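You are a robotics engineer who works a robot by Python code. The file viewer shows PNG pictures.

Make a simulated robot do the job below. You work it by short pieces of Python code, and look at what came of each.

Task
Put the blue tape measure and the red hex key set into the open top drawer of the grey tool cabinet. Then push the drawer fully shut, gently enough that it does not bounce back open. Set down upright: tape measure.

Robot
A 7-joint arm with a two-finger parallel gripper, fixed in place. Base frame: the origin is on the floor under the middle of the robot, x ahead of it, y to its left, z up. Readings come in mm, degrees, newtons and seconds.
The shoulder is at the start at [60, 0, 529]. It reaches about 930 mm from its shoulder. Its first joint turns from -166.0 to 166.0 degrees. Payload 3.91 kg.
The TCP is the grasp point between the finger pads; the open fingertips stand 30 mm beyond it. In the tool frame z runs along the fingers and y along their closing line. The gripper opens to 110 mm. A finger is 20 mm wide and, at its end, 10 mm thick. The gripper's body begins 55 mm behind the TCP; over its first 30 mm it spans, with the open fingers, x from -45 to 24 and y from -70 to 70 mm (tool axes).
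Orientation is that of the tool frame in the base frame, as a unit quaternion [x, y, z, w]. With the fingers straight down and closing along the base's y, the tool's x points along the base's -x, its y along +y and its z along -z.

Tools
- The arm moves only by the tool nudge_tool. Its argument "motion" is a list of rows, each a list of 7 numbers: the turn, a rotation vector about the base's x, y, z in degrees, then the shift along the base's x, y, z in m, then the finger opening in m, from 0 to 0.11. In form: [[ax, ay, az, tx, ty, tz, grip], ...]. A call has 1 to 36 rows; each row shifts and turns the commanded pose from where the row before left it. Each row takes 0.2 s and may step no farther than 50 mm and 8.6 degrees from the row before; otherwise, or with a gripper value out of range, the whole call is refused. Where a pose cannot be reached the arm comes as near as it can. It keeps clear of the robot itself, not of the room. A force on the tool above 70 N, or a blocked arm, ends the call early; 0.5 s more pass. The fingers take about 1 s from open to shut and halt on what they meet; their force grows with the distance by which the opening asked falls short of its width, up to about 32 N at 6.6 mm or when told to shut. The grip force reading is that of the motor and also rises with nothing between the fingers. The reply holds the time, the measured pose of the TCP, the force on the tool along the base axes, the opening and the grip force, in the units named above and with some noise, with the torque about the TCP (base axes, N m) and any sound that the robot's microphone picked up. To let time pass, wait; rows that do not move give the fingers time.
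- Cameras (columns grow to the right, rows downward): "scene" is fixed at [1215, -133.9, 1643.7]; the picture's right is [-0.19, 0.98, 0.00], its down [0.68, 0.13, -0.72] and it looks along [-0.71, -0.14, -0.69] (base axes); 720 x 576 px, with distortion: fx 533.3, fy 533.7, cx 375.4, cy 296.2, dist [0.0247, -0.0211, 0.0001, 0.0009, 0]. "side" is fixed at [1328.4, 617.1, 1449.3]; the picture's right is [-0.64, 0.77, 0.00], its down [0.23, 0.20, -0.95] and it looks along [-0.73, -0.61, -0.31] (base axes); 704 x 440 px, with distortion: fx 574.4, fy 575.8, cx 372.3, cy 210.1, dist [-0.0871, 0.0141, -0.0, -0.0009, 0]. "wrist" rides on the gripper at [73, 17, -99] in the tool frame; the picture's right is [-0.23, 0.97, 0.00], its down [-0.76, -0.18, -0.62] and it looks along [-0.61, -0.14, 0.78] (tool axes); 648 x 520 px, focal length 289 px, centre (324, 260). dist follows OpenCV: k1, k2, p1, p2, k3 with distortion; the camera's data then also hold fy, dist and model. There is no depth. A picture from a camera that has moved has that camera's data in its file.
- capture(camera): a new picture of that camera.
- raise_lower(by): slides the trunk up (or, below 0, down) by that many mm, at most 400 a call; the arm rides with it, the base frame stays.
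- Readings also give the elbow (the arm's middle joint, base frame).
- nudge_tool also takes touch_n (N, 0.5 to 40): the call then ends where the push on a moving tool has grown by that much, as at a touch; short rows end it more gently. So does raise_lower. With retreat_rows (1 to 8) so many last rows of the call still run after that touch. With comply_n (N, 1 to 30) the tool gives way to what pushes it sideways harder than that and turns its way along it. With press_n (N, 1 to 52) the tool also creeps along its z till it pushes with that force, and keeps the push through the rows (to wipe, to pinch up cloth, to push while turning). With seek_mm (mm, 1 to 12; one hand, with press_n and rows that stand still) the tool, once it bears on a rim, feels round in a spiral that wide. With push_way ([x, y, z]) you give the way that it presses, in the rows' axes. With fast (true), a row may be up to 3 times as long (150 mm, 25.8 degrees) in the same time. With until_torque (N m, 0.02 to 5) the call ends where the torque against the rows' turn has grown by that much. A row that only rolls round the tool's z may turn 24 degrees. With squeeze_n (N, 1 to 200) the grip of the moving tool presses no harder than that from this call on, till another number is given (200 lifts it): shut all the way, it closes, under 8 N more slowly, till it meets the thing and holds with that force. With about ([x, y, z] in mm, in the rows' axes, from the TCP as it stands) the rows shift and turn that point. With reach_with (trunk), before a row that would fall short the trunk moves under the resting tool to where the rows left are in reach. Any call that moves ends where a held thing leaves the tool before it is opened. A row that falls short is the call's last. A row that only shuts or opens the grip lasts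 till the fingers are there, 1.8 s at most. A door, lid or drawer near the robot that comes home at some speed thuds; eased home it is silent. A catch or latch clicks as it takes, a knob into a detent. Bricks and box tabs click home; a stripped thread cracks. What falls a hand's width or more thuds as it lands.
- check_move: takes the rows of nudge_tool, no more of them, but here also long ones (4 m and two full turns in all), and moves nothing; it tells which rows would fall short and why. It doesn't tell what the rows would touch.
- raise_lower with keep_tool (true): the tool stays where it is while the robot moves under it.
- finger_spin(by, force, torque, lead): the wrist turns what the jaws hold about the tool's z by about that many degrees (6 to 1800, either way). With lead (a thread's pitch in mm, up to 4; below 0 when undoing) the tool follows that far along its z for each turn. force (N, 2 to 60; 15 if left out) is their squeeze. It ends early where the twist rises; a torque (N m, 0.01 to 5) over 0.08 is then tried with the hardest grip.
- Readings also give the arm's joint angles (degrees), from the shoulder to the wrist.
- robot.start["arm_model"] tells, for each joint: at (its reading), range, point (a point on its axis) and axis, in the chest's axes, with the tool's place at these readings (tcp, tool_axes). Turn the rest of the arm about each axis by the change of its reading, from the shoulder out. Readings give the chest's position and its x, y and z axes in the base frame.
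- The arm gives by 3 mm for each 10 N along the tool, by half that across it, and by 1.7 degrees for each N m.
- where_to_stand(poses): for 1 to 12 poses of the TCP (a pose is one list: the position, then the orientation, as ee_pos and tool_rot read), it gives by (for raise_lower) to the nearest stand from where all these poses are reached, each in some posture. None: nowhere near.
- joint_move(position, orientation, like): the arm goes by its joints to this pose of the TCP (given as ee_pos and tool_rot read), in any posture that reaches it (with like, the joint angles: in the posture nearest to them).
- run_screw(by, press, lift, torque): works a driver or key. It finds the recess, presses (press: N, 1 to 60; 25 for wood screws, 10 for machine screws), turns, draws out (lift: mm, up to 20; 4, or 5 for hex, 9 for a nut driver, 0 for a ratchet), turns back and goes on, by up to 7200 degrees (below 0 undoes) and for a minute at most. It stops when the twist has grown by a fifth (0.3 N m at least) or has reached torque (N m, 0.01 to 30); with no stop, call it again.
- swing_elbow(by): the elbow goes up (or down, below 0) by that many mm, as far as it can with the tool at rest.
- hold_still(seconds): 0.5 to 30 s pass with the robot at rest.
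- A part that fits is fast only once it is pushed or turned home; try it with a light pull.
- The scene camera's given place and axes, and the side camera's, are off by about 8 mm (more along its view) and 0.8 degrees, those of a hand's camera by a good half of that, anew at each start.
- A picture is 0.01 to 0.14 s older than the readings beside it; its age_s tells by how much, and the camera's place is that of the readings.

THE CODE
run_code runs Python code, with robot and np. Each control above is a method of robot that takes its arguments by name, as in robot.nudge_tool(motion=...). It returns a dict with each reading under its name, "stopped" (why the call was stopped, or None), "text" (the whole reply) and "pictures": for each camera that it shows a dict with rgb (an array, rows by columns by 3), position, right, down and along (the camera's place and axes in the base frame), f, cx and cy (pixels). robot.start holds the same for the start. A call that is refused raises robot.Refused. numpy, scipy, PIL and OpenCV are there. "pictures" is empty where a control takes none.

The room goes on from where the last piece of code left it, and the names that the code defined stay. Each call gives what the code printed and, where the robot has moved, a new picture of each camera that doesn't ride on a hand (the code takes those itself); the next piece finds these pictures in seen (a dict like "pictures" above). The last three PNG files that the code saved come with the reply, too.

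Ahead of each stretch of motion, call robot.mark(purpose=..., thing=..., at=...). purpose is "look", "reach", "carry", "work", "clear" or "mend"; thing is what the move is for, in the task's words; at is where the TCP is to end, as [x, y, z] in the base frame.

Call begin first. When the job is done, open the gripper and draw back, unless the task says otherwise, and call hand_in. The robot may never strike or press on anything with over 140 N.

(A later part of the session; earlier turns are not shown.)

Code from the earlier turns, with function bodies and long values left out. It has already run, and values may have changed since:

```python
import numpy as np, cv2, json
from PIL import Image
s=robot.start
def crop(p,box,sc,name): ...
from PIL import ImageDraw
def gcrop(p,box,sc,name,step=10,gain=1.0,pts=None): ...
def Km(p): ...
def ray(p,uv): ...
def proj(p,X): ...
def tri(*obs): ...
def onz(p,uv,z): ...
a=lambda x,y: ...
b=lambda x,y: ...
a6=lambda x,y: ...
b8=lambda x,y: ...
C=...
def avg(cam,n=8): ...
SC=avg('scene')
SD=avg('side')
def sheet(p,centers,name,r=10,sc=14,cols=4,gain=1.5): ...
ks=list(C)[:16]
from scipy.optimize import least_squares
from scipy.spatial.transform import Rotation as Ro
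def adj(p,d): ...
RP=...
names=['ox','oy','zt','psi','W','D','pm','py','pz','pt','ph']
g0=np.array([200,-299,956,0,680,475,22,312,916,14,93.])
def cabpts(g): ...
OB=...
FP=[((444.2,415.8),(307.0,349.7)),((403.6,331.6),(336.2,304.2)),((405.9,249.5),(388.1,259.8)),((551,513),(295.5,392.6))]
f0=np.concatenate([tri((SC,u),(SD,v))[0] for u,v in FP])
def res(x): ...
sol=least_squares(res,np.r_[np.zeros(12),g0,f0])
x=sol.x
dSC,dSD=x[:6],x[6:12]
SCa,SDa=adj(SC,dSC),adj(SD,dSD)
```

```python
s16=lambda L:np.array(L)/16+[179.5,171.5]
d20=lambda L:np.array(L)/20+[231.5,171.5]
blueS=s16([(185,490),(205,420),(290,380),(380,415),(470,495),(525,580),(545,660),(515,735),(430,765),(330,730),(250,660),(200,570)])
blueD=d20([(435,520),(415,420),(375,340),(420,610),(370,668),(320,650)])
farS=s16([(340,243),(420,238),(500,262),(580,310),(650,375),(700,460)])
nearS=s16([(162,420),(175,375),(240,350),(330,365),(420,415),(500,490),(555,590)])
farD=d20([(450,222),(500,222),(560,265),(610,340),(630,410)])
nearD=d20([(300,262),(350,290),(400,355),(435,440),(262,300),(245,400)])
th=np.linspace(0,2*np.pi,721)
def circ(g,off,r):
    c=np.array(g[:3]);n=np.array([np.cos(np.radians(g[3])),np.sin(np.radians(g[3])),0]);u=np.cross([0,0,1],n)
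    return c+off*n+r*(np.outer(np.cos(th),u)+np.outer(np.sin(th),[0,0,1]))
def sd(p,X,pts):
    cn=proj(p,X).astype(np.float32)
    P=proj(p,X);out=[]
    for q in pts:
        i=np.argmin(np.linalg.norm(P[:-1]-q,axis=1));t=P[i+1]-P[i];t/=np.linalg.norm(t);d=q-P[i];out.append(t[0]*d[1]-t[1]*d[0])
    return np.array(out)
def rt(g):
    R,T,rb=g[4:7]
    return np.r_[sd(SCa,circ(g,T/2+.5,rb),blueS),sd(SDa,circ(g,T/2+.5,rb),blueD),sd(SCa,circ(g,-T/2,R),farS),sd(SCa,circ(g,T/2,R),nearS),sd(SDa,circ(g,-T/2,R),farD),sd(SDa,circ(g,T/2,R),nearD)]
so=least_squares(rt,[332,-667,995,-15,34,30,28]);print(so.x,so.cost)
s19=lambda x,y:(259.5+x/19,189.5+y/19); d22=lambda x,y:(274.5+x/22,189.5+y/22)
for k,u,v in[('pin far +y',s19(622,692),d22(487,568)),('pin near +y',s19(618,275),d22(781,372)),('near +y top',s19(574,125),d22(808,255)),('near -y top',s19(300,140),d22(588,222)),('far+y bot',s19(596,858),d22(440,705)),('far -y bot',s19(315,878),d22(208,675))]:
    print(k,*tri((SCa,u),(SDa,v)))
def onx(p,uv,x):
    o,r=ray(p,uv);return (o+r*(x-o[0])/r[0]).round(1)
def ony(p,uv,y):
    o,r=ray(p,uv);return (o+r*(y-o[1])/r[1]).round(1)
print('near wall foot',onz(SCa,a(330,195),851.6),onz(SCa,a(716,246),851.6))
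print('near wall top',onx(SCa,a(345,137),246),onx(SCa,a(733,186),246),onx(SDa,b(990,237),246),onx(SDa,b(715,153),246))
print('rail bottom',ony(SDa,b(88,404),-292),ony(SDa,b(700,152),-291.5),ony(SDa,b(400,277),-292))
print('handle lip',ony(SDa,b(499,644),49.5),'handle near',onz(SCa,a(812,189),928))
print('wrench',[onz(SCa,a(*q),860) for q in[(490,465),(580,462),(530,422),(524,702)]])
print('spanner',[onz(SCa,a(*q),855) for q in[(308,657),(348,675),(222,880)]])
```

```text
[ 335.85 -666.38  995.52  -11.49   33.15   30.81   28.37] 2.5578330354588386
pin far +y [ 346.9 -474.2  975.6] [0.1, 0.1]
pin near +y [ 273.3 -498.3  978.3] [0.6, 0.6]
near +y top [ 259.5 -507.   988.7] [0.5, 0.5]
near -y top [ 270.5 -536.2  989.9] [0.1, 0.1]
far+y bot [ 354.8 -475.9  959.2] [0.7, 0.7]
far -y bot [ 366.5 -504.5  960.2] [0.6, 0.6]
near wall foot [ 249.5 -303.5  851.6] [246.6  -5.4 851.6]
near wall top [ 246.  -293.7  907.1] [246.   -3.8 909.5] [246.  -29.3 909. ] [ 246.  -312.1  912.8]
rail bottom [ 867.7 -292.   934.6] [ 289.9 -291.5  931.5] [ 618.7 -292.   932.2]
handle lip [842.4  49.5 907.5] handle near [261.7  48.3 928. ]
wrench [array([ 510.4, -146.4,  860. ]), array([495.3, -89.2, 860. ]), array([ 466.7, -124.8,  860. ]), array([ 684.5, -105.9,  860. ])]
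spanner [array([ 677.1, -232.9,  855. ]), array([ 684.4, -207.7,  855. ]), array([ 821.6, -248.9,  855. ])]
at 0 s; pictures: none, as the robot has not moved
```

```python
AM=s['arm_model'];qa=np.array(AM['at']);QR=np.array(AM['range']);PT=np.array(AM['point']);AX=np.array(AM['axis']);AX/=np.linalg.norm(AX,axis=1)[:,None]
T0=np.array(AM['tcp']);R0=Ro.from_matrix(np.array(AM['tool_axes']).T).as_matrix()
def rotm(ax,t):
    K=np.array([[0,-ax[2],ax[1]],[ax[2],0,-ax[0]],[-ax[1],ax[0],0]]);return np.eye(3)+np.sin(t)*K+(1-np.cos(t))*K@K
def fk(q,h):
    R=np.eye(3);t=np.array([1.1,-.1,h]);P=[];A=[]
    for i in range(7):
        P.append(R@PT[i]+t);A.append(R@AX[i])
        Ri=rotm(AX[i],np.radians(q[i]-qa[i]));t=t+R@(PT[i]-Ri@PT[i]);R=R@Ri
    return R@T0+t,R@R0,np.array(P),np.array(A)
def boxes(op=307.):
    o=op-307
    return {'cab':([211,-749,0],[889,-291,961]),'rimL':([211,-749,950],[219,-291,970]),'rimF':([211,-299,950],[889,-291,970]),
    'floor':([232,-300,838],[868,max(2+o,-299),852]),'wall':([240,-300,840],[248,max(2+o,-299),911]),'slide':([230,-300,850],[246,max(o,-299),885]),
    'panel':([235,1+o,843],[867,16+o,931]),'handle':([260,15+o,907],[843,50+o,929]),'roomwall':([-2000,-2000,0],[2000,-770,3000])}
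def sdf(X,B):
    out=[]
    for lo,hi in B.values():
        d=np.maximum(np.array(lo)-X,X-np.array(hi));out.append(np.linalg.norm(np.maximum(d,0),axis=1)+np.minimum(d.max(1),0))
    return np.array(out)
def seg(a_,b_,n): return a_+np.linspace(0,1,n)[:,None]*(b_-a_)
def grid(xs,ys,zs): return np.array([[x_,y_,z_] for x_ in xs for y_ in ys for z_ in zs],float)
BODY=np.r_[grid([-24,24],np.linspace(-72,72,7),[-55,-80,-105]),grid([-45],[-18,0,18],[-55,-75,-95])]
def parts(q,h,w=70):
    p,R,P,A=fk(q,h);S,E,W=P[1],P[3],P[5]
    Eu=S+A[2]*((E-S)@A[2]);Ef=W-A[4]*((W-E)@A[4])
    fing=grid([-10,10],[-w/2-12,-w/2,w/2,w/2+12],[30,0,-30,-55])
    return {'upper':(np.r_[seg(S,Eu-A[2]*90,14),seg(Eu-A[2]*90,E,5)],49),'elbow':(E[None],53),'fore':(np.r_[seg(E,Ef+A[4]*90,6),seg(Ef+A[4]*90,W-A[4]*40,24)],44),'wrist':(seg(W,p-R[:,2]*140,6),41),
    'flange':(np.array([[40*np.cos(t),40*np.sin(t),z_] for t in np.arange(0,6.28,.52) for z_ in(-105,-125)])@R.T+p,0),'body':(BODY@R.T+p,0),'cam':(np.array([[73,17,-105.]])@R.T+p,24),'fing':(fing@R.T+p,0)}
def clear(q,h,B=None,w=70):
    B=B or boxes()
    return {k:round(float(sdf(X,B).min()-r),1) for k,(X,r) in parts(q,h,w).items()}
def tool(phi,theta,flip=False,roll=0):
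    # phi: azimuth of the fingers from -y toward +x; theta: pitch below level; camera (+x) up unless flip
    f,t=np.radians([phi,theta]);z=np.array([np.cos(t)*np.sin(f),-np.cos(t)*np.cos(f),-np.sin(t)])
    x_=np.array([np.sin(t)*np.sin(f),-np.sin(t)*np.cos(f),np.cos(t)])*(-1 if flip else 1)
    return np.c_[x_,np.cross(z,x_),z]@rotm([0,0,1],np.radians(roll))
def jac(q,h):
    p,R,P,A=fk(q,h);return p,R,np.r_[np.cross(A,p-P).T,A.T*200]
def ik(p,R,h,q0,n=60):
    q=np.array(q0,float)
    for i in range(n):
        pp,RR,J=jac(q,h);e=np.r_[p-pp,Ro.from_matrix(R@RR.T).as_rotvec()*200]
        if np.linalg.norm(e)<.05:break
        dq=np.degrees(J.T@np.linalg.solve(J@J.T+25*np.eye(6),e));m=np.abs(dq).max()
        q=np.clip(q+dq*min(1,15/m),QR[:,0],QR[:,1])
    return q,np.linalg.norm(e)
def family(p,R,h,q0,step=5,n=40):
    q,e=ik(p,R,h,q0,150)
    if e>1:return []
    out=[q]
    for sg in(1,-1):
        qq=q;prev=None
        for i in range(n):
            N=np.linalg.svd(jac(qq,h)[2])[2][-1]
            N=N*sg if prev is None else N*np.sign(N@prev)
            prev=N;q2,e=ik(p,R,h,np.clip(qq+N*step,QR[:,0],QR[:,1]),15)
            if e>1 or np.linalg.norm(q2-qq)<step*.3:break
            qq=q2
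            out=out+[qq] if sg==1 else [qq]+out
    return out
def armclear(q,h,B=None):
    c=clear(q,h,B);return min(c[k] for k in('upper','elbow','fore','wrist'))
TAPE=np.array([336,-666.4,995.5])
for phi in(-12,0,8,15,22,30):
  for th_ in(15,20,25,30,35,40):
    R=tool(phi,th_);p=TAPE+[0,0,5]-R[:,2]*12
    F=family(p,R,634,[60,30,0,40,0,60,0])
    if not F: print(phi,th_,'no');continue
    q=max(F,key=lambda q:armclear(q,634));print(phi,th_,armclear(q,634),q.round(0),fk(q,634)[2][3].round(0))
```

```text
-12 15 -16.3 [  51.   34.  -11.   41.  -50.   53. -124.] [ 206. -190.  925.]
-12 20 -27.6 [  52.   38.  -12.   30.  -40.   60. -133.] [ 215. -211.  906.]
-12 25 no
-12 30 no
-12 35 no
-12 40 no
0 15 4.1 [  53.   27.  -12.   52.  -42.   38. -132.] [ 177. -166.  952.]
0 20 no
0 25 no
0 30 no
0 35 no
0 40 no
8 15 10.3 [  79.   26.   31.   57.  -62.   38. -130.] [ 115. -186.  957.]
8 20 11.4 [  81.   29.   38.   50.  -59.   47. -138.] [ 117. -204.  946.]
8 25 no
8 30 -14.4 [  74.   40.   48.   25.  -61.   67. -153.] [ 157. -244.  905.]
8 35 no
8 40 no
15 15 18.1 [  83.   24.   31.   59.  -49.   31. -142.] [ 103. -181.  962.]
15 20 21.7 [  86.   28.   40.   52.  -50.   41. -148.] [ 101. -201.  951.]
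15 25 19.7 [  84.   32.   44.   43.  -49.   50. -153.] [ 111. -219.  937.]
15 30 6.1 [  80.   38.   50.   30.  -54.   62. -159.] [ 133. -241.  914.]
15 35 no
15 40 no
22 15 24.3 [  87.   24.   33.   60.  -34.   26. -158.] [  90. -182.  963.]
22 20 30.1 [  90.   28.   44.   53.  -40.   37. -160.] [  86. -203.  951.]
22 25 30.1 [  89.   33.   50.   44.  -44.   48. -162.] [  93. -224.  936.]
22 30 19.2 [  83.   37.   51.   32.  -45.   59. -167.] [ 119. -242.  917.]
22 35 no
22 40 no
30 15 30.2 [ 87.  24.  28.  59.  -3.  25. 172.] [  88. -183.  963.]
30 20 35.6 [ 83.  26.  23.  52.  -2.  34. 172.] [  99. -192.  956.]
30 25 32.7 [ 78.  29.  18.  43.  -1.  44. 172.] [ 114. -206.  945.]
30 30 17.5 [ 74.  34.  12.  30.  -0.  57. 172.] [ 134. -230.  923.]
30 35 no
30 40 no
at 0 s; pictures: none, as the robot has not moved
```

```python
for phi in(0,5,10,15):
  for th_ in(12,16,20,24):
    R=tool(phi,th_);p=TAPE+[0,0,8]-R[:,2]*14
    F=family(p,R,634,[80,26,31,55,-55,40,-140],step=6,n=16)
    q=max(F,key=lambda q:armclear(q,634));print(phi,th_,p.round(0),clear(q,634),q.round(0),fk(q,634)[2][3].round(0))
    if th_==20: print('    ',[(int(q[2]),int(fk(q,634)[2][3][0]),int(armclear(q,634))) for q in F[::2]])
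print(onz(SCa,(547.8,261.2),935),onz(SCa,(602.3,268.7),935))
print('head',tri((SCa,(590,140)),(SDa,(578,196))),'neck',tri((SCa,(580,182)),(SDa,(585,243))))
R=tool(10,20);p=TAPE+[0,0,8]-R[:,2]*14
print(robot.where_to_stand(poses=[list(p)+list(Ro.from_matrix(R).as_quat())]))
print(robot.check_move(motion=[[0,0,0,0,0.015,0.1,0.08]]))
```

```text
0 12 [ 336. -653. 1006.] {'upper': 28.0, 'elbow': 24.0, 'fore': 4.8, 'wrist': 33.5, 'flange': 28.1, 'body': 12.8, 'cam': 114.6, 'fing': 29.4} [  50.   26.  -15.   56.  -46.   35. -127.] [ 178. -157.  956.]
0 16 [ 336. -653. 1007.] {'upper': 20.4, 'elbow': 16.4, 'fore': 6.1, 'wrist': 43.9, 'flange': 36.9, 'body': 18.3, 'cam': 121.5, 'fing': 28.5} [  51.   27.  -16.   51.  -36.   39. -136.] [ 183. -165.  950.]
0 20 [ 336. -653. 1008.] {'upper': 10.4, 'elbow': 6.4, 'fore': 3.6, 'wrist': 54.2, 'flange': 45.6, 'body': 23.8, 'cam': 127.8, 'fing': 27.6} [  51.   30.  -18.   44.  -27.   45. -143.] [ 189. -177.  941.]
     [(-42, 215, -20), (-34, 206, -10), (-25, 197, -2), (-17, 188, 3), (-9, 180, 3), (0, 171, 2), (8, 163, 0), (17, 155, -1), (26, 147, -3), (35, 140, -3), (44, 133, -4), (53, 127, -5), (61, 121, -8), (70, 116, -11), (78, 114, -16), (87, 112, -22), (95, 113, -29)]
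0 24 [ 336. -654. 1009.] {'upper': 1.5, 'elbow': -2.5, 'fore': -4.7, 'wrist': 64.1, 'flange': 54.4, 'body': 29.5, 'cam': 133.6, 'fing': 26.9} [  53.   33.  -16.   36.  -22.   53. -148.] [ 192. -196.  928.]
5 12 [ 335. -653. 1006.] {'upper': 47.2, 'elbow': 43.2, 'fore': 8.6, 'wrist': 33.5, 'flange': 28.1, 'body': 12.8, 'cam': 114.6, 'fing': 29.4} [  56.   23.   -7.   59.  -46.   30. -131.] [ 159. -156.  963.]
5 16 [ 335. -653. 1007.] {'upper': 36.5, 'elbow': 32.5, 'fore': 10.6, 'wrist': 43.9, 'flange': 36.9, 'body': 18.3, 'cam': 121.5, 'fing': 28.5} [  54.   25.  -12.   54.  -33.   35. -141.] [ 168. -162.  957.]
5 20 [ 335. -653. 1008.] {'upper': 22.7, 'elbow': 18.7, 'fore': 9.5, 'wrist': 54.2, 'flange': 45.6, 'body': 23.8, 'cam': 127.8, 'fing': 27.6} [  52.   28.  -18.   48.  -20.   41. -150.] [ 179. -170.  949.]
     [(-38, 202, -3), (-30, 192, 5), (-22, 183, 9), (-13, 174, 9), (-5, 165, 8), (3, 157, 8), (11, 148, 6), (20, 140, 6), (29, 132, 6), (38, 124, 7), (47, 116, 7), (55, 109, 5), (64, 103, 3), (72, 97, 0), (81, 94, -4), (89, 92, -10), (97, 93, -17)]
5 24 [ 335. -654. 1009.] {'upper': 10.2, 'elbow': 6.2, 'fore': 3.2, 'wrist': 64.1, 'flange': 54.4, 'body': 29.5, 'cam': 133.6, 'fing': 26.9} [  52.   31.  -21.   40.  -12.   48. -156.] [ 187. -186.  937.]
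10 12 [ 334. -653. 1006.] {'upper': 88.7, 'elbow': 84.7, 'fore': 11.9, 'wrist': 33.5, 'flange': 28.1, 'body': 12.8, 'cam': 114.6, 'fing': 29.4} [  79.   23.   27.   61.  -61.   32. -128.] [ 113. -174.  964.]
10 16 [ 334. -653. 1007.] {'upper': 89.6, 'elbow': 85.6, 'fore': 15.4, 'wrist': 43.9, 'flange': 36.9, 'body': 18.3, 'cam': 121.5, 'fing': 28.5} [  82.   26.   35.   56.  -59.   38. -135.] [ 109. -188.  957.]
10 20 [ 334. -653. 1008.] {'upper': 84.3, 'elbow': 80.3, 'fore': 16.3, 'wrist': 54.2, 'flange': 45.6, 'body': 23.8, 'cam': 127.8, 'fing': 27.6} [  83.   29.   42.   50.  -59.   46. -140.] [ 110. -204.  947.]
     [(-33, 188, 11), (-25, 178, 12), (-17, 169, 13), (-9, 160, 13), (-1, 151, 12), (7, 143, 12), (15, 134, 13), (24, 126, 14), (32, 117, 16), (41, 109, 16), (50, 101, 15), (58, 93, 14), (67, 87, 12), (75, 81, 8), (83, 77, 4), (91, 75, -1), (99, 76, -7)]
10 24 [ 334. -654. 1009.] {'upper': 68.2, 'elbow': 64.2, 'fore': 13.2, 'wrist': 64.1, 'flange': 54.4, 'body': 29.5, 'cam': 133.6, 'fing': 26.9} [  81.   32.   43.   43.  -56.   53. -146.] [ 120. -217.  936.]
15 12 [ 332. -653. 1006.] {'upper': 97.9, 'elbow': 93.9, 'fore': 16.4, 'wrist': 33.5, 'flange': 28.1, 'body': 12.8, 'cam': 114.6, 'fing': 29.4} [  81.   23.   27.   62.  -52.   26. -137.] [ 104. -171.  967.]
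15 16 [ 333. -653. 1007.] {'upper': 99.1, 'elbow': 95.1, 'fore': 21.3, 'wrist': 43.9, 'flange': 36.9, 'body': 18.3, 'cam': 121.5, 'fing': 28.5} [  84.   25.   35.   57.  -50.   34. -143.] [ 100. -185.  960.]
15 20 [ 333. -654. 1008.] {'upper': 93.9, 'elbow': 89.9, 'fore': 23.7, 'wrist': 54.2, 'flange': 45.6, 'body': 23.8, 'cam': 127.8, 'fing': 27.6} [  86.   28.   41.   52.  -50.   41. -148.] [ 100. -201.  951.]
     [(-22, 167, 14), (-16, 160, 14), (-8, 151, 15), (0, 142, 16), (7, 134, 18), (15, 125, 20), (24, 117, 22), (32, 108, 23), (41, 100, 23), (49, 91, 23), (57, 83, 22), (66, 76, 20), (74, 69, 18), (82, 64, 14), (90, 61, 10), (97, 61, 4)]
15 24 [ 333. -654. 1009.] {'upper': 79.2, 'elbow': 75.2, 'fore': 22.3, 'wrist': 64.1, 'flange': 54.4, 'body': 29.5, 'cam': 133.6, 'fing': 26.9} [  85.   32.   47.   45.  -52.   50. -152.] [ 106. -217.  939.]
[297.3  61.5 935. ] [298.  170.2 935. ]
head (array([ -24.2,  139.1, 1055. ]), [0.4, 0.4]) neck (array([-63.8, 155.9, 922.7]), [1.4, 1.4])
{'stopped': None, 'text': 'by: None', 'by': None, 'pictures': {}}
{'stopped': None, 'text': 'would fall short: row 1 (row 1: joint 6 at its end (1 is at the shoulder); short by 51.0 mm and 0.0 degrees; the last pose is in reach with the trunk moved by 50.0 mm; with reach_with the robot looks for a place from which the rows are in reach)', 'would fall short': 'row 1 (row 1: joint 6 at its end (1 is at the shoulder); short by 51.0 mm and 0.0 degrees; the last pose is in reach with the trunk moved by 50.0 mm; with reach_with the robot looks for a place from which the rows are in reach)', 'pictures': {}}
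at 0 s; pictures: scene, side
```

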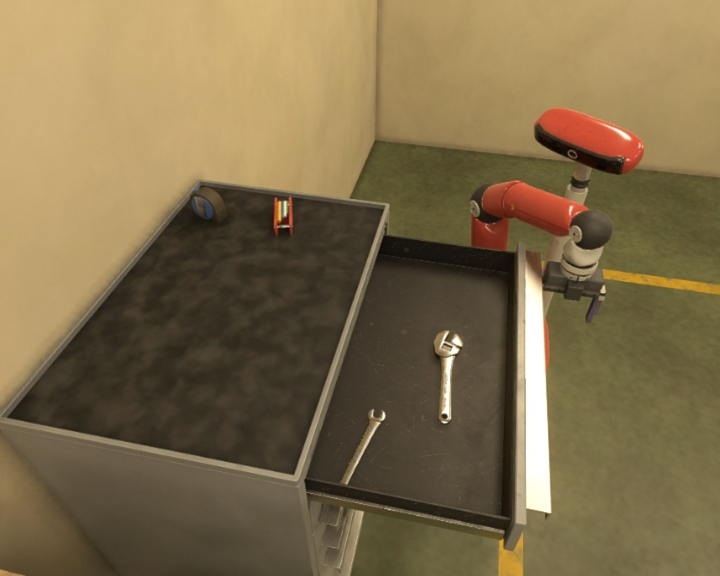

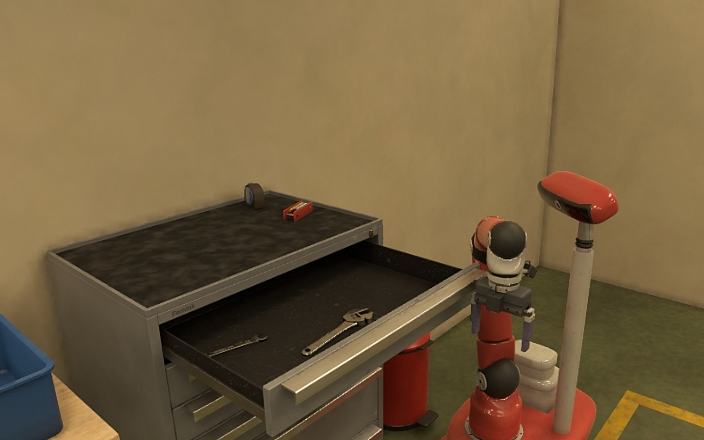

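```python
def pose(p,R): return [float(v) for v in p]+[float(v) for v in Ro.from_matrix(R).as_quat()]
for phi in(-12,0,10,15,22,30):
    out=[]
    for th_ in(0,10,15,20,25,30):
        R=tool(phi,th_);p=TAPE+[0,0,8]-R[:,2]*14
        out.append((th_,robot.where_to_stand(poses=[pose(p,R)])['by'],robot.where_to_stand(poses=[pose(p,tool(phi,th_,True))])['by']))
    print(phi,out)
HEX=np.array([313,-504.5,975])
for phi in(60,90,100,108):
    out=[]
    for th_ in(20,30,40,50):
        R=tool(phi,th_);p=HEX+[0,0,8]-R[:,2]*14
        out.append((th_,robot.where_to_stand(poses=[pose(p,R)])['by']))
    print('hex',phi,out)
print(robot.where_to_stand(poses=[[312.6,119.1,930,0,1,0,0]]))
```

```text
-12 [(0, 100.0, 100.0), (10, None, None), (15, None, None), (20, None, None), (25, None, None), (30, None, None)]
0 [(0, 100.0, 100.0), (10, 100.0, 100.0), (15, 100.0, 100.0), (20, None, None), (25, None, None), (30, None, None)]
10 [(0, 100.0, 100.0), (10, 100.0, 100.0), (15, 100.0, 100.0), (20, None, None), (25, None, None), (30, None, None)]
15 [(0, 100.0, 100.0), (10, 100.0, 100.0), (15, 100.0, 100.0), (20, 100.0, 100.0), (25, None, None), (30, None, None)]
22 [(0, 100.0, 100.0), (10, 100.0, 100.0), (15, 100.0, 100.0), (20, 100.0, 100.0), (25, None, None), (30, None, None)]
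30 [(0, 100.0, 100.0), (10, 100.0, 100.0), (15, 100.0, 100.0), (20, 100.0, 100.0), (25, None, None), (30, None, None)]
hex 60 [(20, 100.0), (30, 100.0), (40, 100.0), (50, None)]
hex 90 [(20, 100.0), (30, 100.0), (40, None), (50, None)]
hex 100 [(20, None), (30, None), (40, None), (50, None)]
hex 108 [(20, None), (30, None), (40, None), (50, None)]
{'stopped': None, 'text': 'by: 100.0', 'by': 100.0, 'pictures': {}}
at 0 s; pictures: scene, side
```

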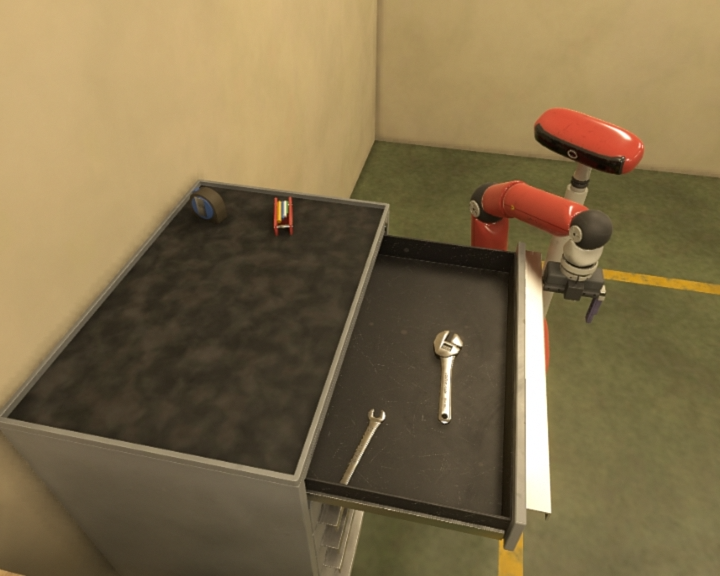

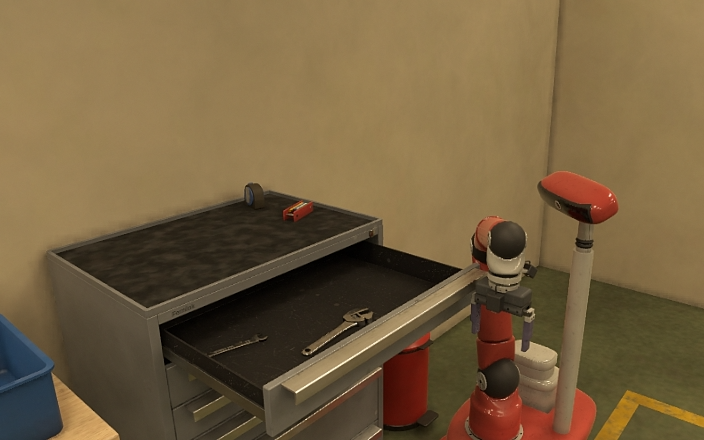

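```python
H=634.8
Rg=tool(14,20);pg=TAPE+[0,0,8]-Rg[:,2]*14
qg,e=ik(pg,Rg,H,[86,28,41,52,-50,41,-148])
pre=pg-Rg[:,2]*85+[0,0,10]
for q in family(pre,Rg,H,qg,step=6,n=12)[::2]: print(q.round(0),fk(q,H)[2][3].round(0),clear(q,H))
q0=np.array(s['joint angles']);q1,_=ik(pre,Rg,H,qg)
pa,pb=fk(q0,H)[0],pre
for t in np.linspace(0,1,15):
    q=q0+(q1-q0)*t;p=fk(q,H)[0];u=(pb-pa)/np.linalg.norm(pb-pa)
    print(round(t,2),p.round(0),round(np.linalg.norm(np.cross(p-pa,u))),fk(q,H)[2][3].round(0),clear(q,H))
Rp=tool(60,20);pp=np.array([570,-205,899.])
for q in family(pp,Rp,H,[15,0,0,100,0,20,-160],step=8,n=10)[::2]: print(q.round(0),fk(q,H)[2][3].round(0),clear(q,H))
```

```text
[  55.   12.   -9.   63.  -18.   37. -160.] [122. -99. 993.] {'upper': 88.2, 'elbow': 91.2, 'fore': 70.4, 'wrist': 93.2, 'flange': 84.7, 'body': 62.9, 'cam': 166.9, 'fing': 66.7}
[  62.   12.   -1.   63.  -22.   37. -157.] [ 115. -102.  993.] {'upper': 94.1, 'elbow': 96.8, 'fore': 70.3, 'wrist': 93.2, 'flange': 84.7, 'body': 62.9, 'cam': 166.9, 'fing': 66.7}
[  68.   12.    8.   63.  -26.   38. -155.] [ 108. -106.  993.] {'upper': 99.9, 'elbow': 102.2, 'fore': 70.2, 'wrist': 93.2, 'flange': 84.7, 'body': 62.9, 'cam': 166.9, 'fing': 66.7}
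[  75.   12.   17.   63.  -30.   39. -153.] [ 102. -110.  993.] {'upper': 105.6, 'elbow': 107.7, 'fore': 70.1, 'wrist': 93.2, 'flange': 84.7, 'body': 62.9, 'cam': 166.9, 'fing': 66.7}
[  81.   13.   26.   63.  -34.   39. -151.] [  95. -114.  992.] {'upper': 111.4, 'elbow': 113.2, 'fore': 69.9, 'wrist': 93.2, 'flange': 84.7, 'body': 62.9, 'cam': 166.9, 'fing': 66.7}
[  87.   14.   35.   63.  -39.   40. -149.] [  88. -119.  991.] {'upper': 117.5, 'elbow': 119.1, 'fore': 69.6, 'wrist': 93.2, 'flange': 84.7, 'body': 62.9, 'cam': 166.9, 'fing': 66.7}
[  93.   15.   44.   63.  -43.   42. -146.] [  80. -125.  990.] {'upper': 123.5, 'elbow': 125.4, 'fore': 69.3, 'wrist': 93.2, 'flange': 84.7, 'body': 62.9, 'cam': 166.9, 'fing': 66.7}
[  98.   17.   52.   63.  -49.   43. -144.] [  71. -133.  987.] {'upper': 129.6, 'elbow': 132.1, 'fore': 68.9, 'wrist': 93.2, 'flange': 84.7, 'body': 62.9, 'cam': 166.9, 'fing': 66.7}
[ 103.   19.   61.   63.  -55.   46. -142.] [  62. -142.  984.] {'upper': 136.2, 'elbow': 139.3, 'fore': 68.4, 'wrist': 93.2, 'flange': 84.7, 'body': 62.9, 'cam': 166.9, 'fing': 66.7}
[ 107.   21.   69.   63.  -61.   48. -139.] [  52. -153.  979.] {'upper': 143.4, 'elbow': 146.7, 'fore': 67.6, 'wrist': 93.2, 'flange': 84.7, 'body': 62.9, 'cam': 166.9, 'fing': 66.7}
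[ 109.   24.   77.   63.  -68.   52. -137.] [  42. -167.  972.] {'upper': 150.3, 'elbow': 153.9, 'fore': 66.4, 'wrist': 93.2, 'flange': 84.7, 'body': 62.9, 'cam': 166.9, 'fing': 66.7}
[ 110.   28.   85.   63.  -75.   55. -136.] [  33. -183.  963.] {'upper': 156.9, 'elbow': 154.9, 'fore': 64.3, 'wrist': 93.2, 'flange': 84.7, 'body': 62.9, 'cam': 166.9, 'fing': 66.7}
[ 111.   32.   92.   63.  -83.   60. -135.] [  26. -201.  952.] {'upper': 156.7, 'elbow': 152.7, 'fore': 61.1, 'wrist': 93.2, 'flange': 84.7, 'body': 62.9, 'cam': 166.9, 'fing': 66.7}
0.0 [312. 117. 937.] 0 [  47.  -63. 1006.] {'upper': 144.9, 'elbow': 159.2, 'fore': 127.5, 'wrist': 121.3, 'flange': 116.0, 'body': 62.7, 'cam': 118.2, 'fing': 20.2}
0.07 [346. 102. 942.] 34 [  42.  -45. 1008.] {'upper': 148.2, 'elbow': 159.6, 'fore': 129.5, 'wrist': 120.5, 'flange': 117.6, 'body': 66.6, 'cam': 101.8, 'fing': 3.2}
0.14 [381.  79. 947.] 69 [  44.  -29. 1010.] {'upper': 148.4, 'elbow': 156.2, 'fore': 128.8, 'wrist': 118.5, 'flange': 116.2, 'body': 70.1, 'cam': 87.2, 'fing': -9.0}
0.21 [415.  50. 953.] 103 [  50.  -15. 1011.] {'upper': 145.8, 'elbow': 149.4, 'fore': 125.8, 'wrist': 116.3, 'flange': 112.6, 'body': 68.3, 'cam': 78.7, 'fing': -1.2}
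0.29 [446.  13. 958.] 134 [  60.   -6. 1011.] {'upper': 141.1, 'elbow': 139.8, 'fore': 121.2, 'wrist': 115.9, 'flange': 108.7, 'body': 55.3, 'cam': 77.1, 'fing': -9.6}
0.36 [474. -31. 964.] 162 [  73.   -1. 1011.] {'upper': 130.6, 'elbow': 128.2, 'fore': 115.8, 'wrist': 114.0, 'flange': 105.2, 'body': 44.8, 'cam': 84.9, 'fing': -0.7}
0.43 [496. -82. 970.] 184 [  86.   -1. 1011.] {'upper': 118.3, 'elbow': 115.6, 'fore': 110.3, 'wrist': 116.5, 'flange': 104.8, 'body': 45.7, 'cam': 113.8, 'fing': 48.1}
0.5 [ 511. -139.  977.] 199 [ 100.   -6. 1009.] {'upper': 106.3, 'elbow': 103.4, 'fore': 101.6, 'wrist': 130.4, 'flange': 119.7, 'body': 73.8, 'cam': 151.4, 'fing': 71.4}
0.57 [ 517. -200.  984.] 205 [ 111.  -16. 1008.] {'upper': 96.3, 'elbow': 93.7, 'fore': 95.5, 'wrist': 157.6, 'flange': 152.0, 'body': 117.3, 'cam': 110.5, 'fing': 56.8}
0.64 [ 514. -266.  991.] 201 [ 119.  -31. 1006.] {'upper': 90.5, 'elbow': 88.4, 'fore': 93.7, 'wrist': 118.3, 'flange': 110.8, 'body': 57.4, 'cam': 89.4, 'fing': 5.6}
0.71 [ 499. -333.  999.] 186 [ 123.  -49. 1003.] {'upper': 90.6, 'elbow': 89.4, 'fore': 97.3, 'wrist': 85.3, 'flange': 76.5, 'body': 17.8, 'cam': 99.2, 'fing': -12.9}
0.79 [ 471. -400. 1009.] 159 [ 121.  -69. 1000.] {'upper': 96.7, 'elbow': 95.7, 'fore': 102.2, 'wrist': 74.5, 'flange': 63.0, 'body': 26.5, 'cam': 122.7, 'fing': 1.6}
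0.86 [ 431. -465. 1020.] 119 [113. -90. 997.] {'upper': 101.5, 'elbow': 100.1, 'fore': 91.2, 'wrist': 85.5, 'flange': 74.8, 'body': 40.8, 'cam': 138.1, 'fing': 19.7}
0.93 [ 379. -524. 1033.] 66 [  99. -109.  993.] {'upper': 111.4, 'elbow': 109.9, 'fore': 75.6, 'wrist': 88.7, 'flange': 79.4, 'body': 51.0, 'cam': 153.0, 'fing': 41.4}
1.0 [ 313. -576. 1047.] 0 [  80. -125.  990.] {'upper': 123.5, 'elbow': 125.4, 'fore': 69.3, 'wrist': 93.2, 'flange': 84.7, 'body': 62.9, 'cam': 166.9, 'fing': 66.7}
[  76.   -7.   54.  107.  -34.    9. -138.] [  85.   27. 1010.] {'upper': 118.6, 'elbow': 116.3, 'fore': 43.6, 'wrist': 53.9, 'flange': 45.3, 'body': 23.5, 'cam': 89.2, 'fing': 27.3}
[  67.   -6.   46.  107.  -42.   10. -131.] [  82.   19. 1010.] {'upper': 121.4, 'elbow': 119.1, 'fore': 46.1, 'wrist': 53.9, 'flange': 45.3, 'body': 23.5, 'cam': 89.2, 'fing': 27.3}
[  57.   -5.   37.  107.  -48.   11. -126.] [  80.   12. 1011.] {'upper': 123.8, 'elbow': 121.6, 'fore': 48.3, 'wrist': 53.9, 'flange': 45.3, 'body': 23.5, 'cam': 89.2, 'fing': 27.3}
[  46.   -4.   27.  107.  -52.   12. -123.] [  78.    6. 1011.] {'upper': 125.7, 'elbow': 123.5, 'fore': 49.9, 'wrist': 53.9, 'flange': 45.3, 'body': 23.5, 'cam': 89.2, 'fing': 27.3}
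[  35.   -4.   16.  107.  -55.   13. -120.] [  76.    1. 1011.] {'upper': 127.3, 'elbow': 125.1, 'fore': 49.8, 'wrist': 53.9, 'flange': 45.3, 'body': 23.5, 'cam': 89.2, 'fing': 27.3}
[  23.   -4.    6.  107.  -58.   13. -118.] [  75.   -3. 1011.] {'upper': 128.6, 'elbow': 126.4, 'fore': 49.7, 'wrist': 53.9, 'flange': 45.4, 'body': 23.5, 'cam': 89.2, 'fing': 27.4}
[  12.   -4.   -5.  107.  -60.   14. -117.] [  73.   -7. 1011.] {'upper': 129.9, 'elbow': 127.7, 'fore': 49.5, 'wrist': 53.9, 'flange': 45.3, 'body': 23.5, 'cam': 89.2, 'fing': 27.3}
[   0.   -4.  -16.  107.  -62.   15. -115.] [  72.  -12. 1011.] {'upper': 131.2, 'elbow': 129.2, 'fore': 49.4, 'wrist': 53.9, 'flange': 45.3, 'body': 23.5, 'cam': 89.2, 'fing': 27.3}
[ -11.   -4.  -27.  107.  -64.   16. -114.] [  70.  -17. 1011.] {'upper': 132.8, 'elbow': 130.8, 'fore': 49.2, 'wrist': 53.9, 'flange': 45.3, 'body': 23.5, 'cam': 89.2, 'fing': 27.3}
[ -23.   -5.  -37.  107.  -67.   17. -112.] [  69.  -23. 1011.] {'upper': 134.8, 'elbow': 132.8, 'fore': 48.9, 'wrist': 53.9, 'flange': 45.3, 'body': 23.5, 'cam': 89.2, 'fing': 27.3}
[ -34.   -6.  -48.  107.  -69.   18. -110.] [  67.  -31. 1010.] {'upper': 137.4, 'elbow': 135.7, 'fore': 48.5, 'wrist': 53.9, 'flange': 45.3, 'body': 23.5, 'cam': 89.2, 'fing': 27.3}
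at 0 s; pictures: none, as the robot has not moved
```

```python
ST={'r':s}
def cur():
    r=ST['r'];return np.array(r['ee_pos'],float),Ro.from_quat(r['tool_rot']).as_matrix()
def curq(): return np.array(ST['r']['joint angles']),ST['r']['chest position'][2]
def show(r,B=None):
    ST['r']=r;print(r['text']);print('stopped:',r['stopped']);print(clear(*curq(),B=B,w=r['width']))
def torows(path,start=None):
    p,R=start or cur();rows=[]
    for p2,R2,g in path:
        rows.append([float(v) for v in np.r_[np.degrees(Ro.from_matrix(R2@R.T).as_rotvec()),(p2-p)/1000,g/1000]]);p,R=p2,R2
    return rows
def resample(dense,mm=40,deg=7.5,ease=.25):
    c=np.r_[0,np.cumsum([max(np.linalg.norm(b_[0]-a_[0])/mm,np.degrees(Ro.from_matrix(b_[1]@a_[1].T).magnitude())/deg,1e-9) for a_,b_ in zip(dense,dense[1:])])]
    n=int(np.ceil(c[-1]))
    while True:
        w=np.minimum(1,np.minimum(np.arange(1,n+1),np.arange(n,0,-1))*max(ease,.34))
        if w.sum()>=c[-1]:break
        n+=1
    out=[]
    for v in np.cumsum(w)/w.sum()*c[-1]:
        i=min(np.searchsorted(c,v),len(c)-1);f=np.clip((v-c[i-1])/(c[i]-c[i-1]),0,1);A_,B_=dense[i-1],dense[i]
        out.append((A_[0]+f*(B_[0]-A_[0]),Ro.from_rotvec(f*Ro.from_matrix(B_[1]@A_[1].T).as_rotvec()).as_matrix()@A_[1],A_[2]+f*(B_[2]-A_[2])))
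    return out
def sim(path,q=None,h=None,B=None,every=2):
    if q is None:q,h=curq()
    for i,(p,R,g) in enumerate(path):
        q,e=ik(p,R,h,q)
        if i%every==0 or i==len(path)-1:
            c=clear(q,h,B,g);k=min(c,key=c.get);print(i,p.round(0),q.round(0),'err',round(e,1),'elb',fk(q,h)[2][3].round(0),k,c[k],'fore',c['fore'])
    return q
robot.mark(purpose='reach',thing='blue tape measure',at=[float(v) for v in pg])
show(robot.nudge_tool(motion=[[0,0,0,0,.009,.004,.09],[0,0,0,0,.005,.014,.09],[0,0,0,0,0,.012,.09]]))
show(robot.raise_lower(by=ST['r']['trunk travel left (down, up)'][1]))
q0,H=curq()
q1,e=ik(pre,Rg,H,[-87,-15,-136,63,-43,42,-146]);print(q1,e)
p0,R0m=cur();off=p0-fk(q0,H)[0]
dense=[]
for t in np.linspace(0,1,200):
    q=q0+(q1-q0)*t;q[3]-=15*np.sin(np.pi*t)**.8 if 0<t<1 else 0
    p,R=fk(q,H)[:2];dense.append((p+off*(1-t),R,90))
path=resample(dense);print(len(path));sim(path)
print(robot.check_move(motion=torows(path))['text'])
```

```text
time_s: 1.6
ee_pos: [311.5, 131.5, 862.6]
tool_rot: [0.0, 1.0, 0.0, -0.002]
force: [-0.8, -0.3, -0.5]
torque: [0.0, -0.01, -0.01]
width: 90.1
gripper_force: 0.1
joint angles: [-61.7, -10.9, -25.6, 78.0, -5.1, 111.9, 34.6]
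elbow: [56.7, -40.2, 903.3]
joints allow a turn about the tool's z of: [140.0, -220.0]
trunk travel left (down, up): [-84.0, 106.0]
chest position: [0.6, 0.4, 529.9]
chest axes: [[1.0, 0.0, -0.0005], [0.0, 1.0, -0.0013], [0.0005, 0.0013, 1.0]]
stopped: None
{'upper': 124.5, 'elbow': 120.5, 'fore': 49.9, 'wrist': 67.7, 'flange': 55.6, 'body': 7.7, 'cam': 82.4, 'fing': 22.6}
time_s: 3.4
ee_pos: [312.2, 132.6, 966.3]
tool_rot: [0.0, 1.0, -0.001, -0.002]
force: [-0.1, 0.4, 0.6]
torque: [0.04, -0.03, 0.01]
width: 90.1
gripper_force: 0.1
joint angles: [-62.2, -11.1, -25.9, 78.3, -5.2, 111.7, 34.8]
elbow: [57.2, -41.9, 1007.9]
trunk travel left (down, up): [-190.0, 0.0]
chest position: [1.5, 0.9, 634.7]
chest axes: [[1.0, 0.0, -0.0005], [0.0, 1.0, -0.0013], [0.0005, 0.0013, 1.0]]
stopped: None
{'upper': 139.1, 'elbow': 145.8, 'fore': 139.3, 'wrist': 153.7, 'flange': 148.1, 'body': 93.0, 'cam': 149.6, 'fing': 23.7}
[ -86.76  -14.94 -136.3    63.32  -43.46   41.83 -146.31] 0.03281115158812379
27
0 [321. 127. 973.] [-62. -11. -27.  77.  -5. 111.  32.] err 0.0 elb [  59.  -42. 1009.] fing 24.0 fore 141.0
2 [ 366.   87. 1001.] [-61. -11. -34.  71.  -8. 105.  17.] err 0.0 elb [  60.  -45. 1009.] fing 38.1 fore 144.7
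4 [ 410.   27. 1030.] [-60. -10. -42.  66. -10.  98.  -0.] err 0.0 elb [  63.  -48. 1008.] fing 70.6 fore 146.3
6 [ 442.  -41. 1055.] [-59. -10. -51.  62. -11.  92. -17.] err 0.0 elb [  66.  -50. 1008.] fing 83.0 fore 146.3
8 [ 460. -116. 1075.] [-60.  -8. -63.  59. -10.  85. -35.] err 0.0 elb [  71.  -50. 1008.] fing 120.1 fore 143.2
10 [ 466. -193. 1090.] [-64.  -6. -79.  57.  -9.  78. -54.] err 0.0 elb [  79.  -48. 1008.] elbow 127.4 fore 136.4
12 [ 460. -268. 1099.] [-75.  -9. -94.  56. -15.  72. -67.] err 0.0 elb [  82.  -67. 1005.] fing 74.3 fore 138.9
14 [ 446. -334. 1102.] [-78. -12. -98.  55. -25.  68. -79.] err 0.0 elb [  80.  -89. 1000.] fing 72.3 fore 139.0
16 [ 426. -392. 1101.] [ -78.  -14. -101.   55.  -33.   63.  -91.] err 0.0 elb [  77. -106.  996.] fing 75.7 fore 139.4
18 [ 404. -443. 1097.] [ -78.  -16. -103.   56.  -41.   60. -102.] err 0.0 elb [  73. -120.  992.] fing 74.8 fore 120.4
20 [ 379. -488. 1088.] [ -77.  -18. -105.   57.  -47.   56. -113.] err 0.0 elb [  68. -132.  988.] fing 74.9 fore 103.0
22 [ 353. -527. 1077.] [ -76.  -20. -107.   59.  -54.   53. -124.] err 0.0 elb [  62. -142.  984.] fing 75.0 fore 87.7
24 [ 326. -561. 1061.] [ -74.  -21. -109.   61.  -59.   50. -134.] err 0.0 elb [  55. -151.  980.] fing 73.1 fore 74.5
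26 [ 313. -576. 1047.] [ -73.  -22. -110.   63.  -62.   49. -139.] err 0.0 elb [  51. -155.  978.] body 62.9 fore 67.5
every row is in reach
at 3 s; pictures: scene, side
```

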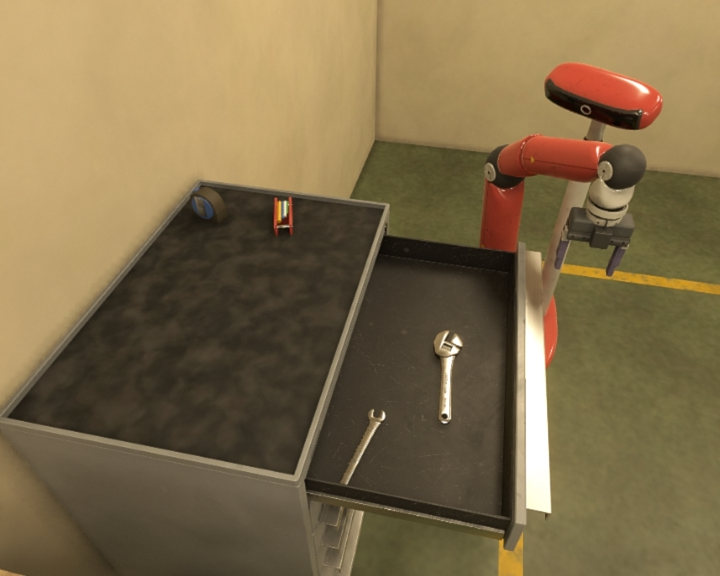

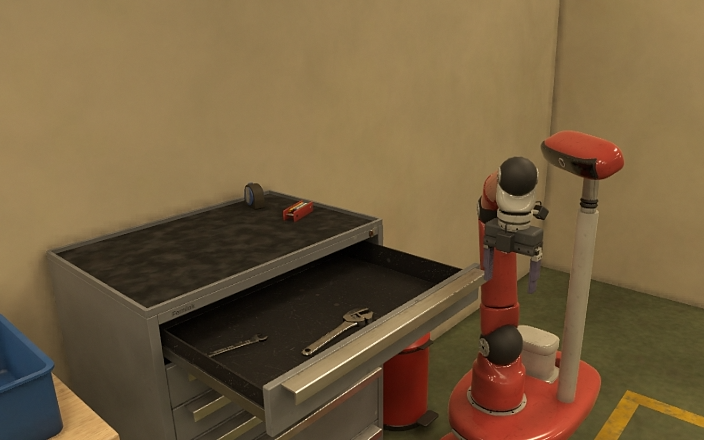

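```python
show(robot.nudge_tool(motion=torows(path)))
W1=avg('wrist',3);r1=ST['r']
g=so.x
gcrop(W1,(0,0,648,520),2,'a.png',40,1.3,pts=proj(W1,np.r_[circ(g,g[5]/2,g[4])[::30],circ(g,-g[5]/2,g[4])[::30]]))
```

```text
time_s: 10.1
ee_pos: [312.6, -576.3, 1047.8]
tool_rot: [0.646, -0.506, 0.451, 0.351]
force: [-0.1, -0.1, -0.2]
torque: [0.02, -0.02, -0.01]
width: 90.1
gripper_force: 0.2
joint angles: [-72.2, -23.3, -106.1, 62.7, -64.8, 50.5, -138.3]
elbow: [47.2, -159.5, 975.6]
joints allow a turn about the tool's z of: [320.0, -30.0]
trunk travel left (down, up): [-190.0, 0.0]
chest position: [0.2, -0.5, 635.0]
chest axes: [[1.0, 0.0, -0.0003], [0.0, 1.0, 0.0014], [0.0003, -0.0014, 1.0]]
stopped: None
{'upper': 147.0, 'elbow': 150.1, 'fore': 67.8, 'wrist': 94.9, 'flange': 86.3, 'body': 64.3, 'cam': 168.3, 'fing': 67.6}
at 10 s; pictures: scene, side, a.png
```

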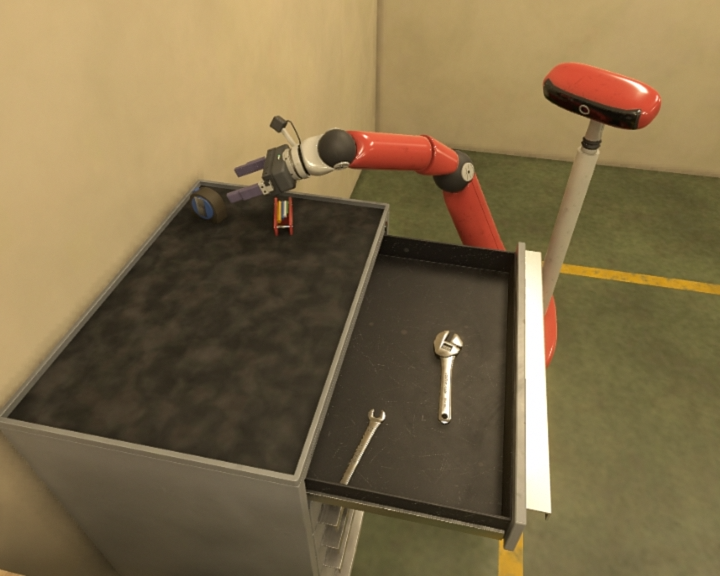

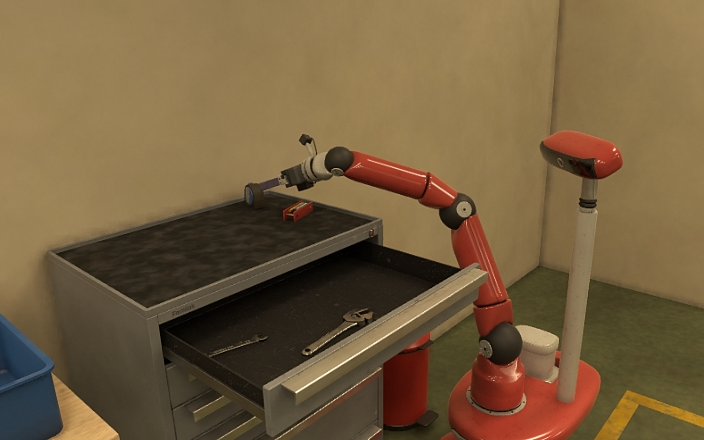

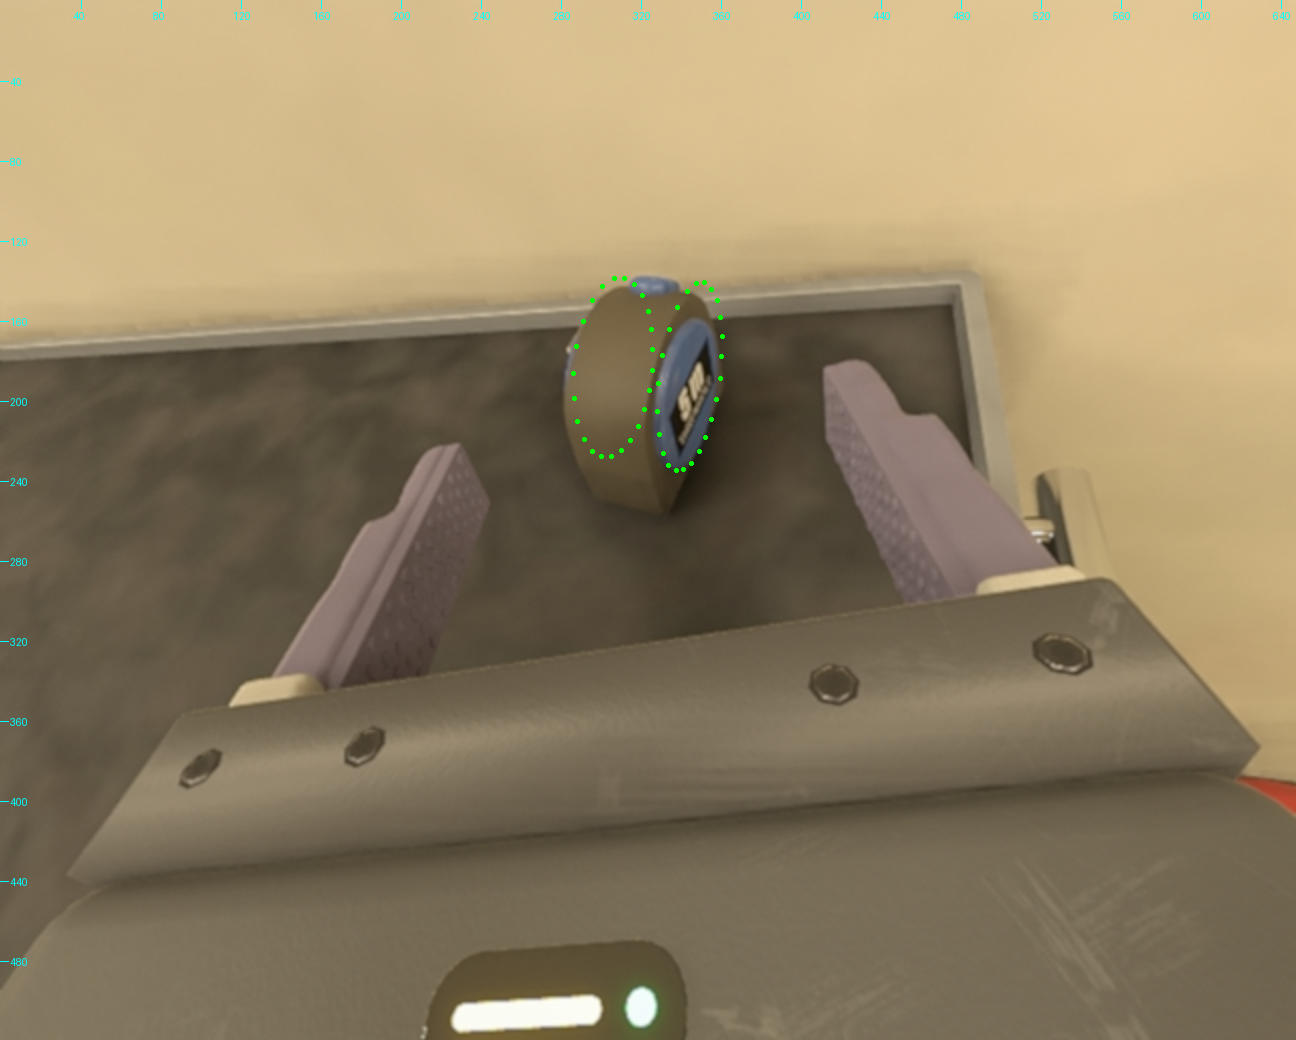

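```python
S1=adj(avg('scene',4),dSC);D1=adj(avg('side',4),dSD)
q,h=curq();p,R=cur();print(fk(q,h)[0]-p)
def outline(cam,q,h):
    pts=[]
    for k in('upper','fore','wrist'):
        X,r=parts(q,h)[k];d=X[-1]-X[0]
        for c in X:
            n=np.cross(d,c-cam['position']);n/=np.linalg.norm(n);pts+= [c+r*n,c-r*n]
    p,R=cur();w=ST['r']['width']
    pts+=list(grid([-10,10],[-w/2,w/2],[30])@R.T+p)
    return proj(cam,pts)
gcrop(S1,(180,100,500,260),4,'a.png',20,1.3,pts=outline(S1,q,h))
gcrop(D1,(230,120,510,290),4,'b.png',20,1.3,pts=outline(D1,q,h))
print(proj(W1,grid([-10,10],[-45,45],[30])@R.T+p)*2+1,proj(W1,[210.9,-748.2,970])*2+1)
for z in(850,880,900,920):print('bar',onz(W1,(532,236),z),onz(W1,(516,265),z))
```

```text
[ 0.28 -0.78  0.79]
[[494.97 504.94]
 [827.37 439.92]
 [464.31 443.79]
 [823.84 367.09]] [[984.7  262.09]]
bar [ 145.3 -723.9  850. ] [ 165.6 -687.1  850. ]
bar [ 158.6 -703.3  880. ] [ 176.9 -670.1  880. ]
bar [ 167.5 -689.5  900. ] [ 184.5 -658.8  900. ]
bar [ 176.4 -675.7  920. ] [ 192.  -647.4  920. ]
at 10 s; pictures: a.png, b.png
```

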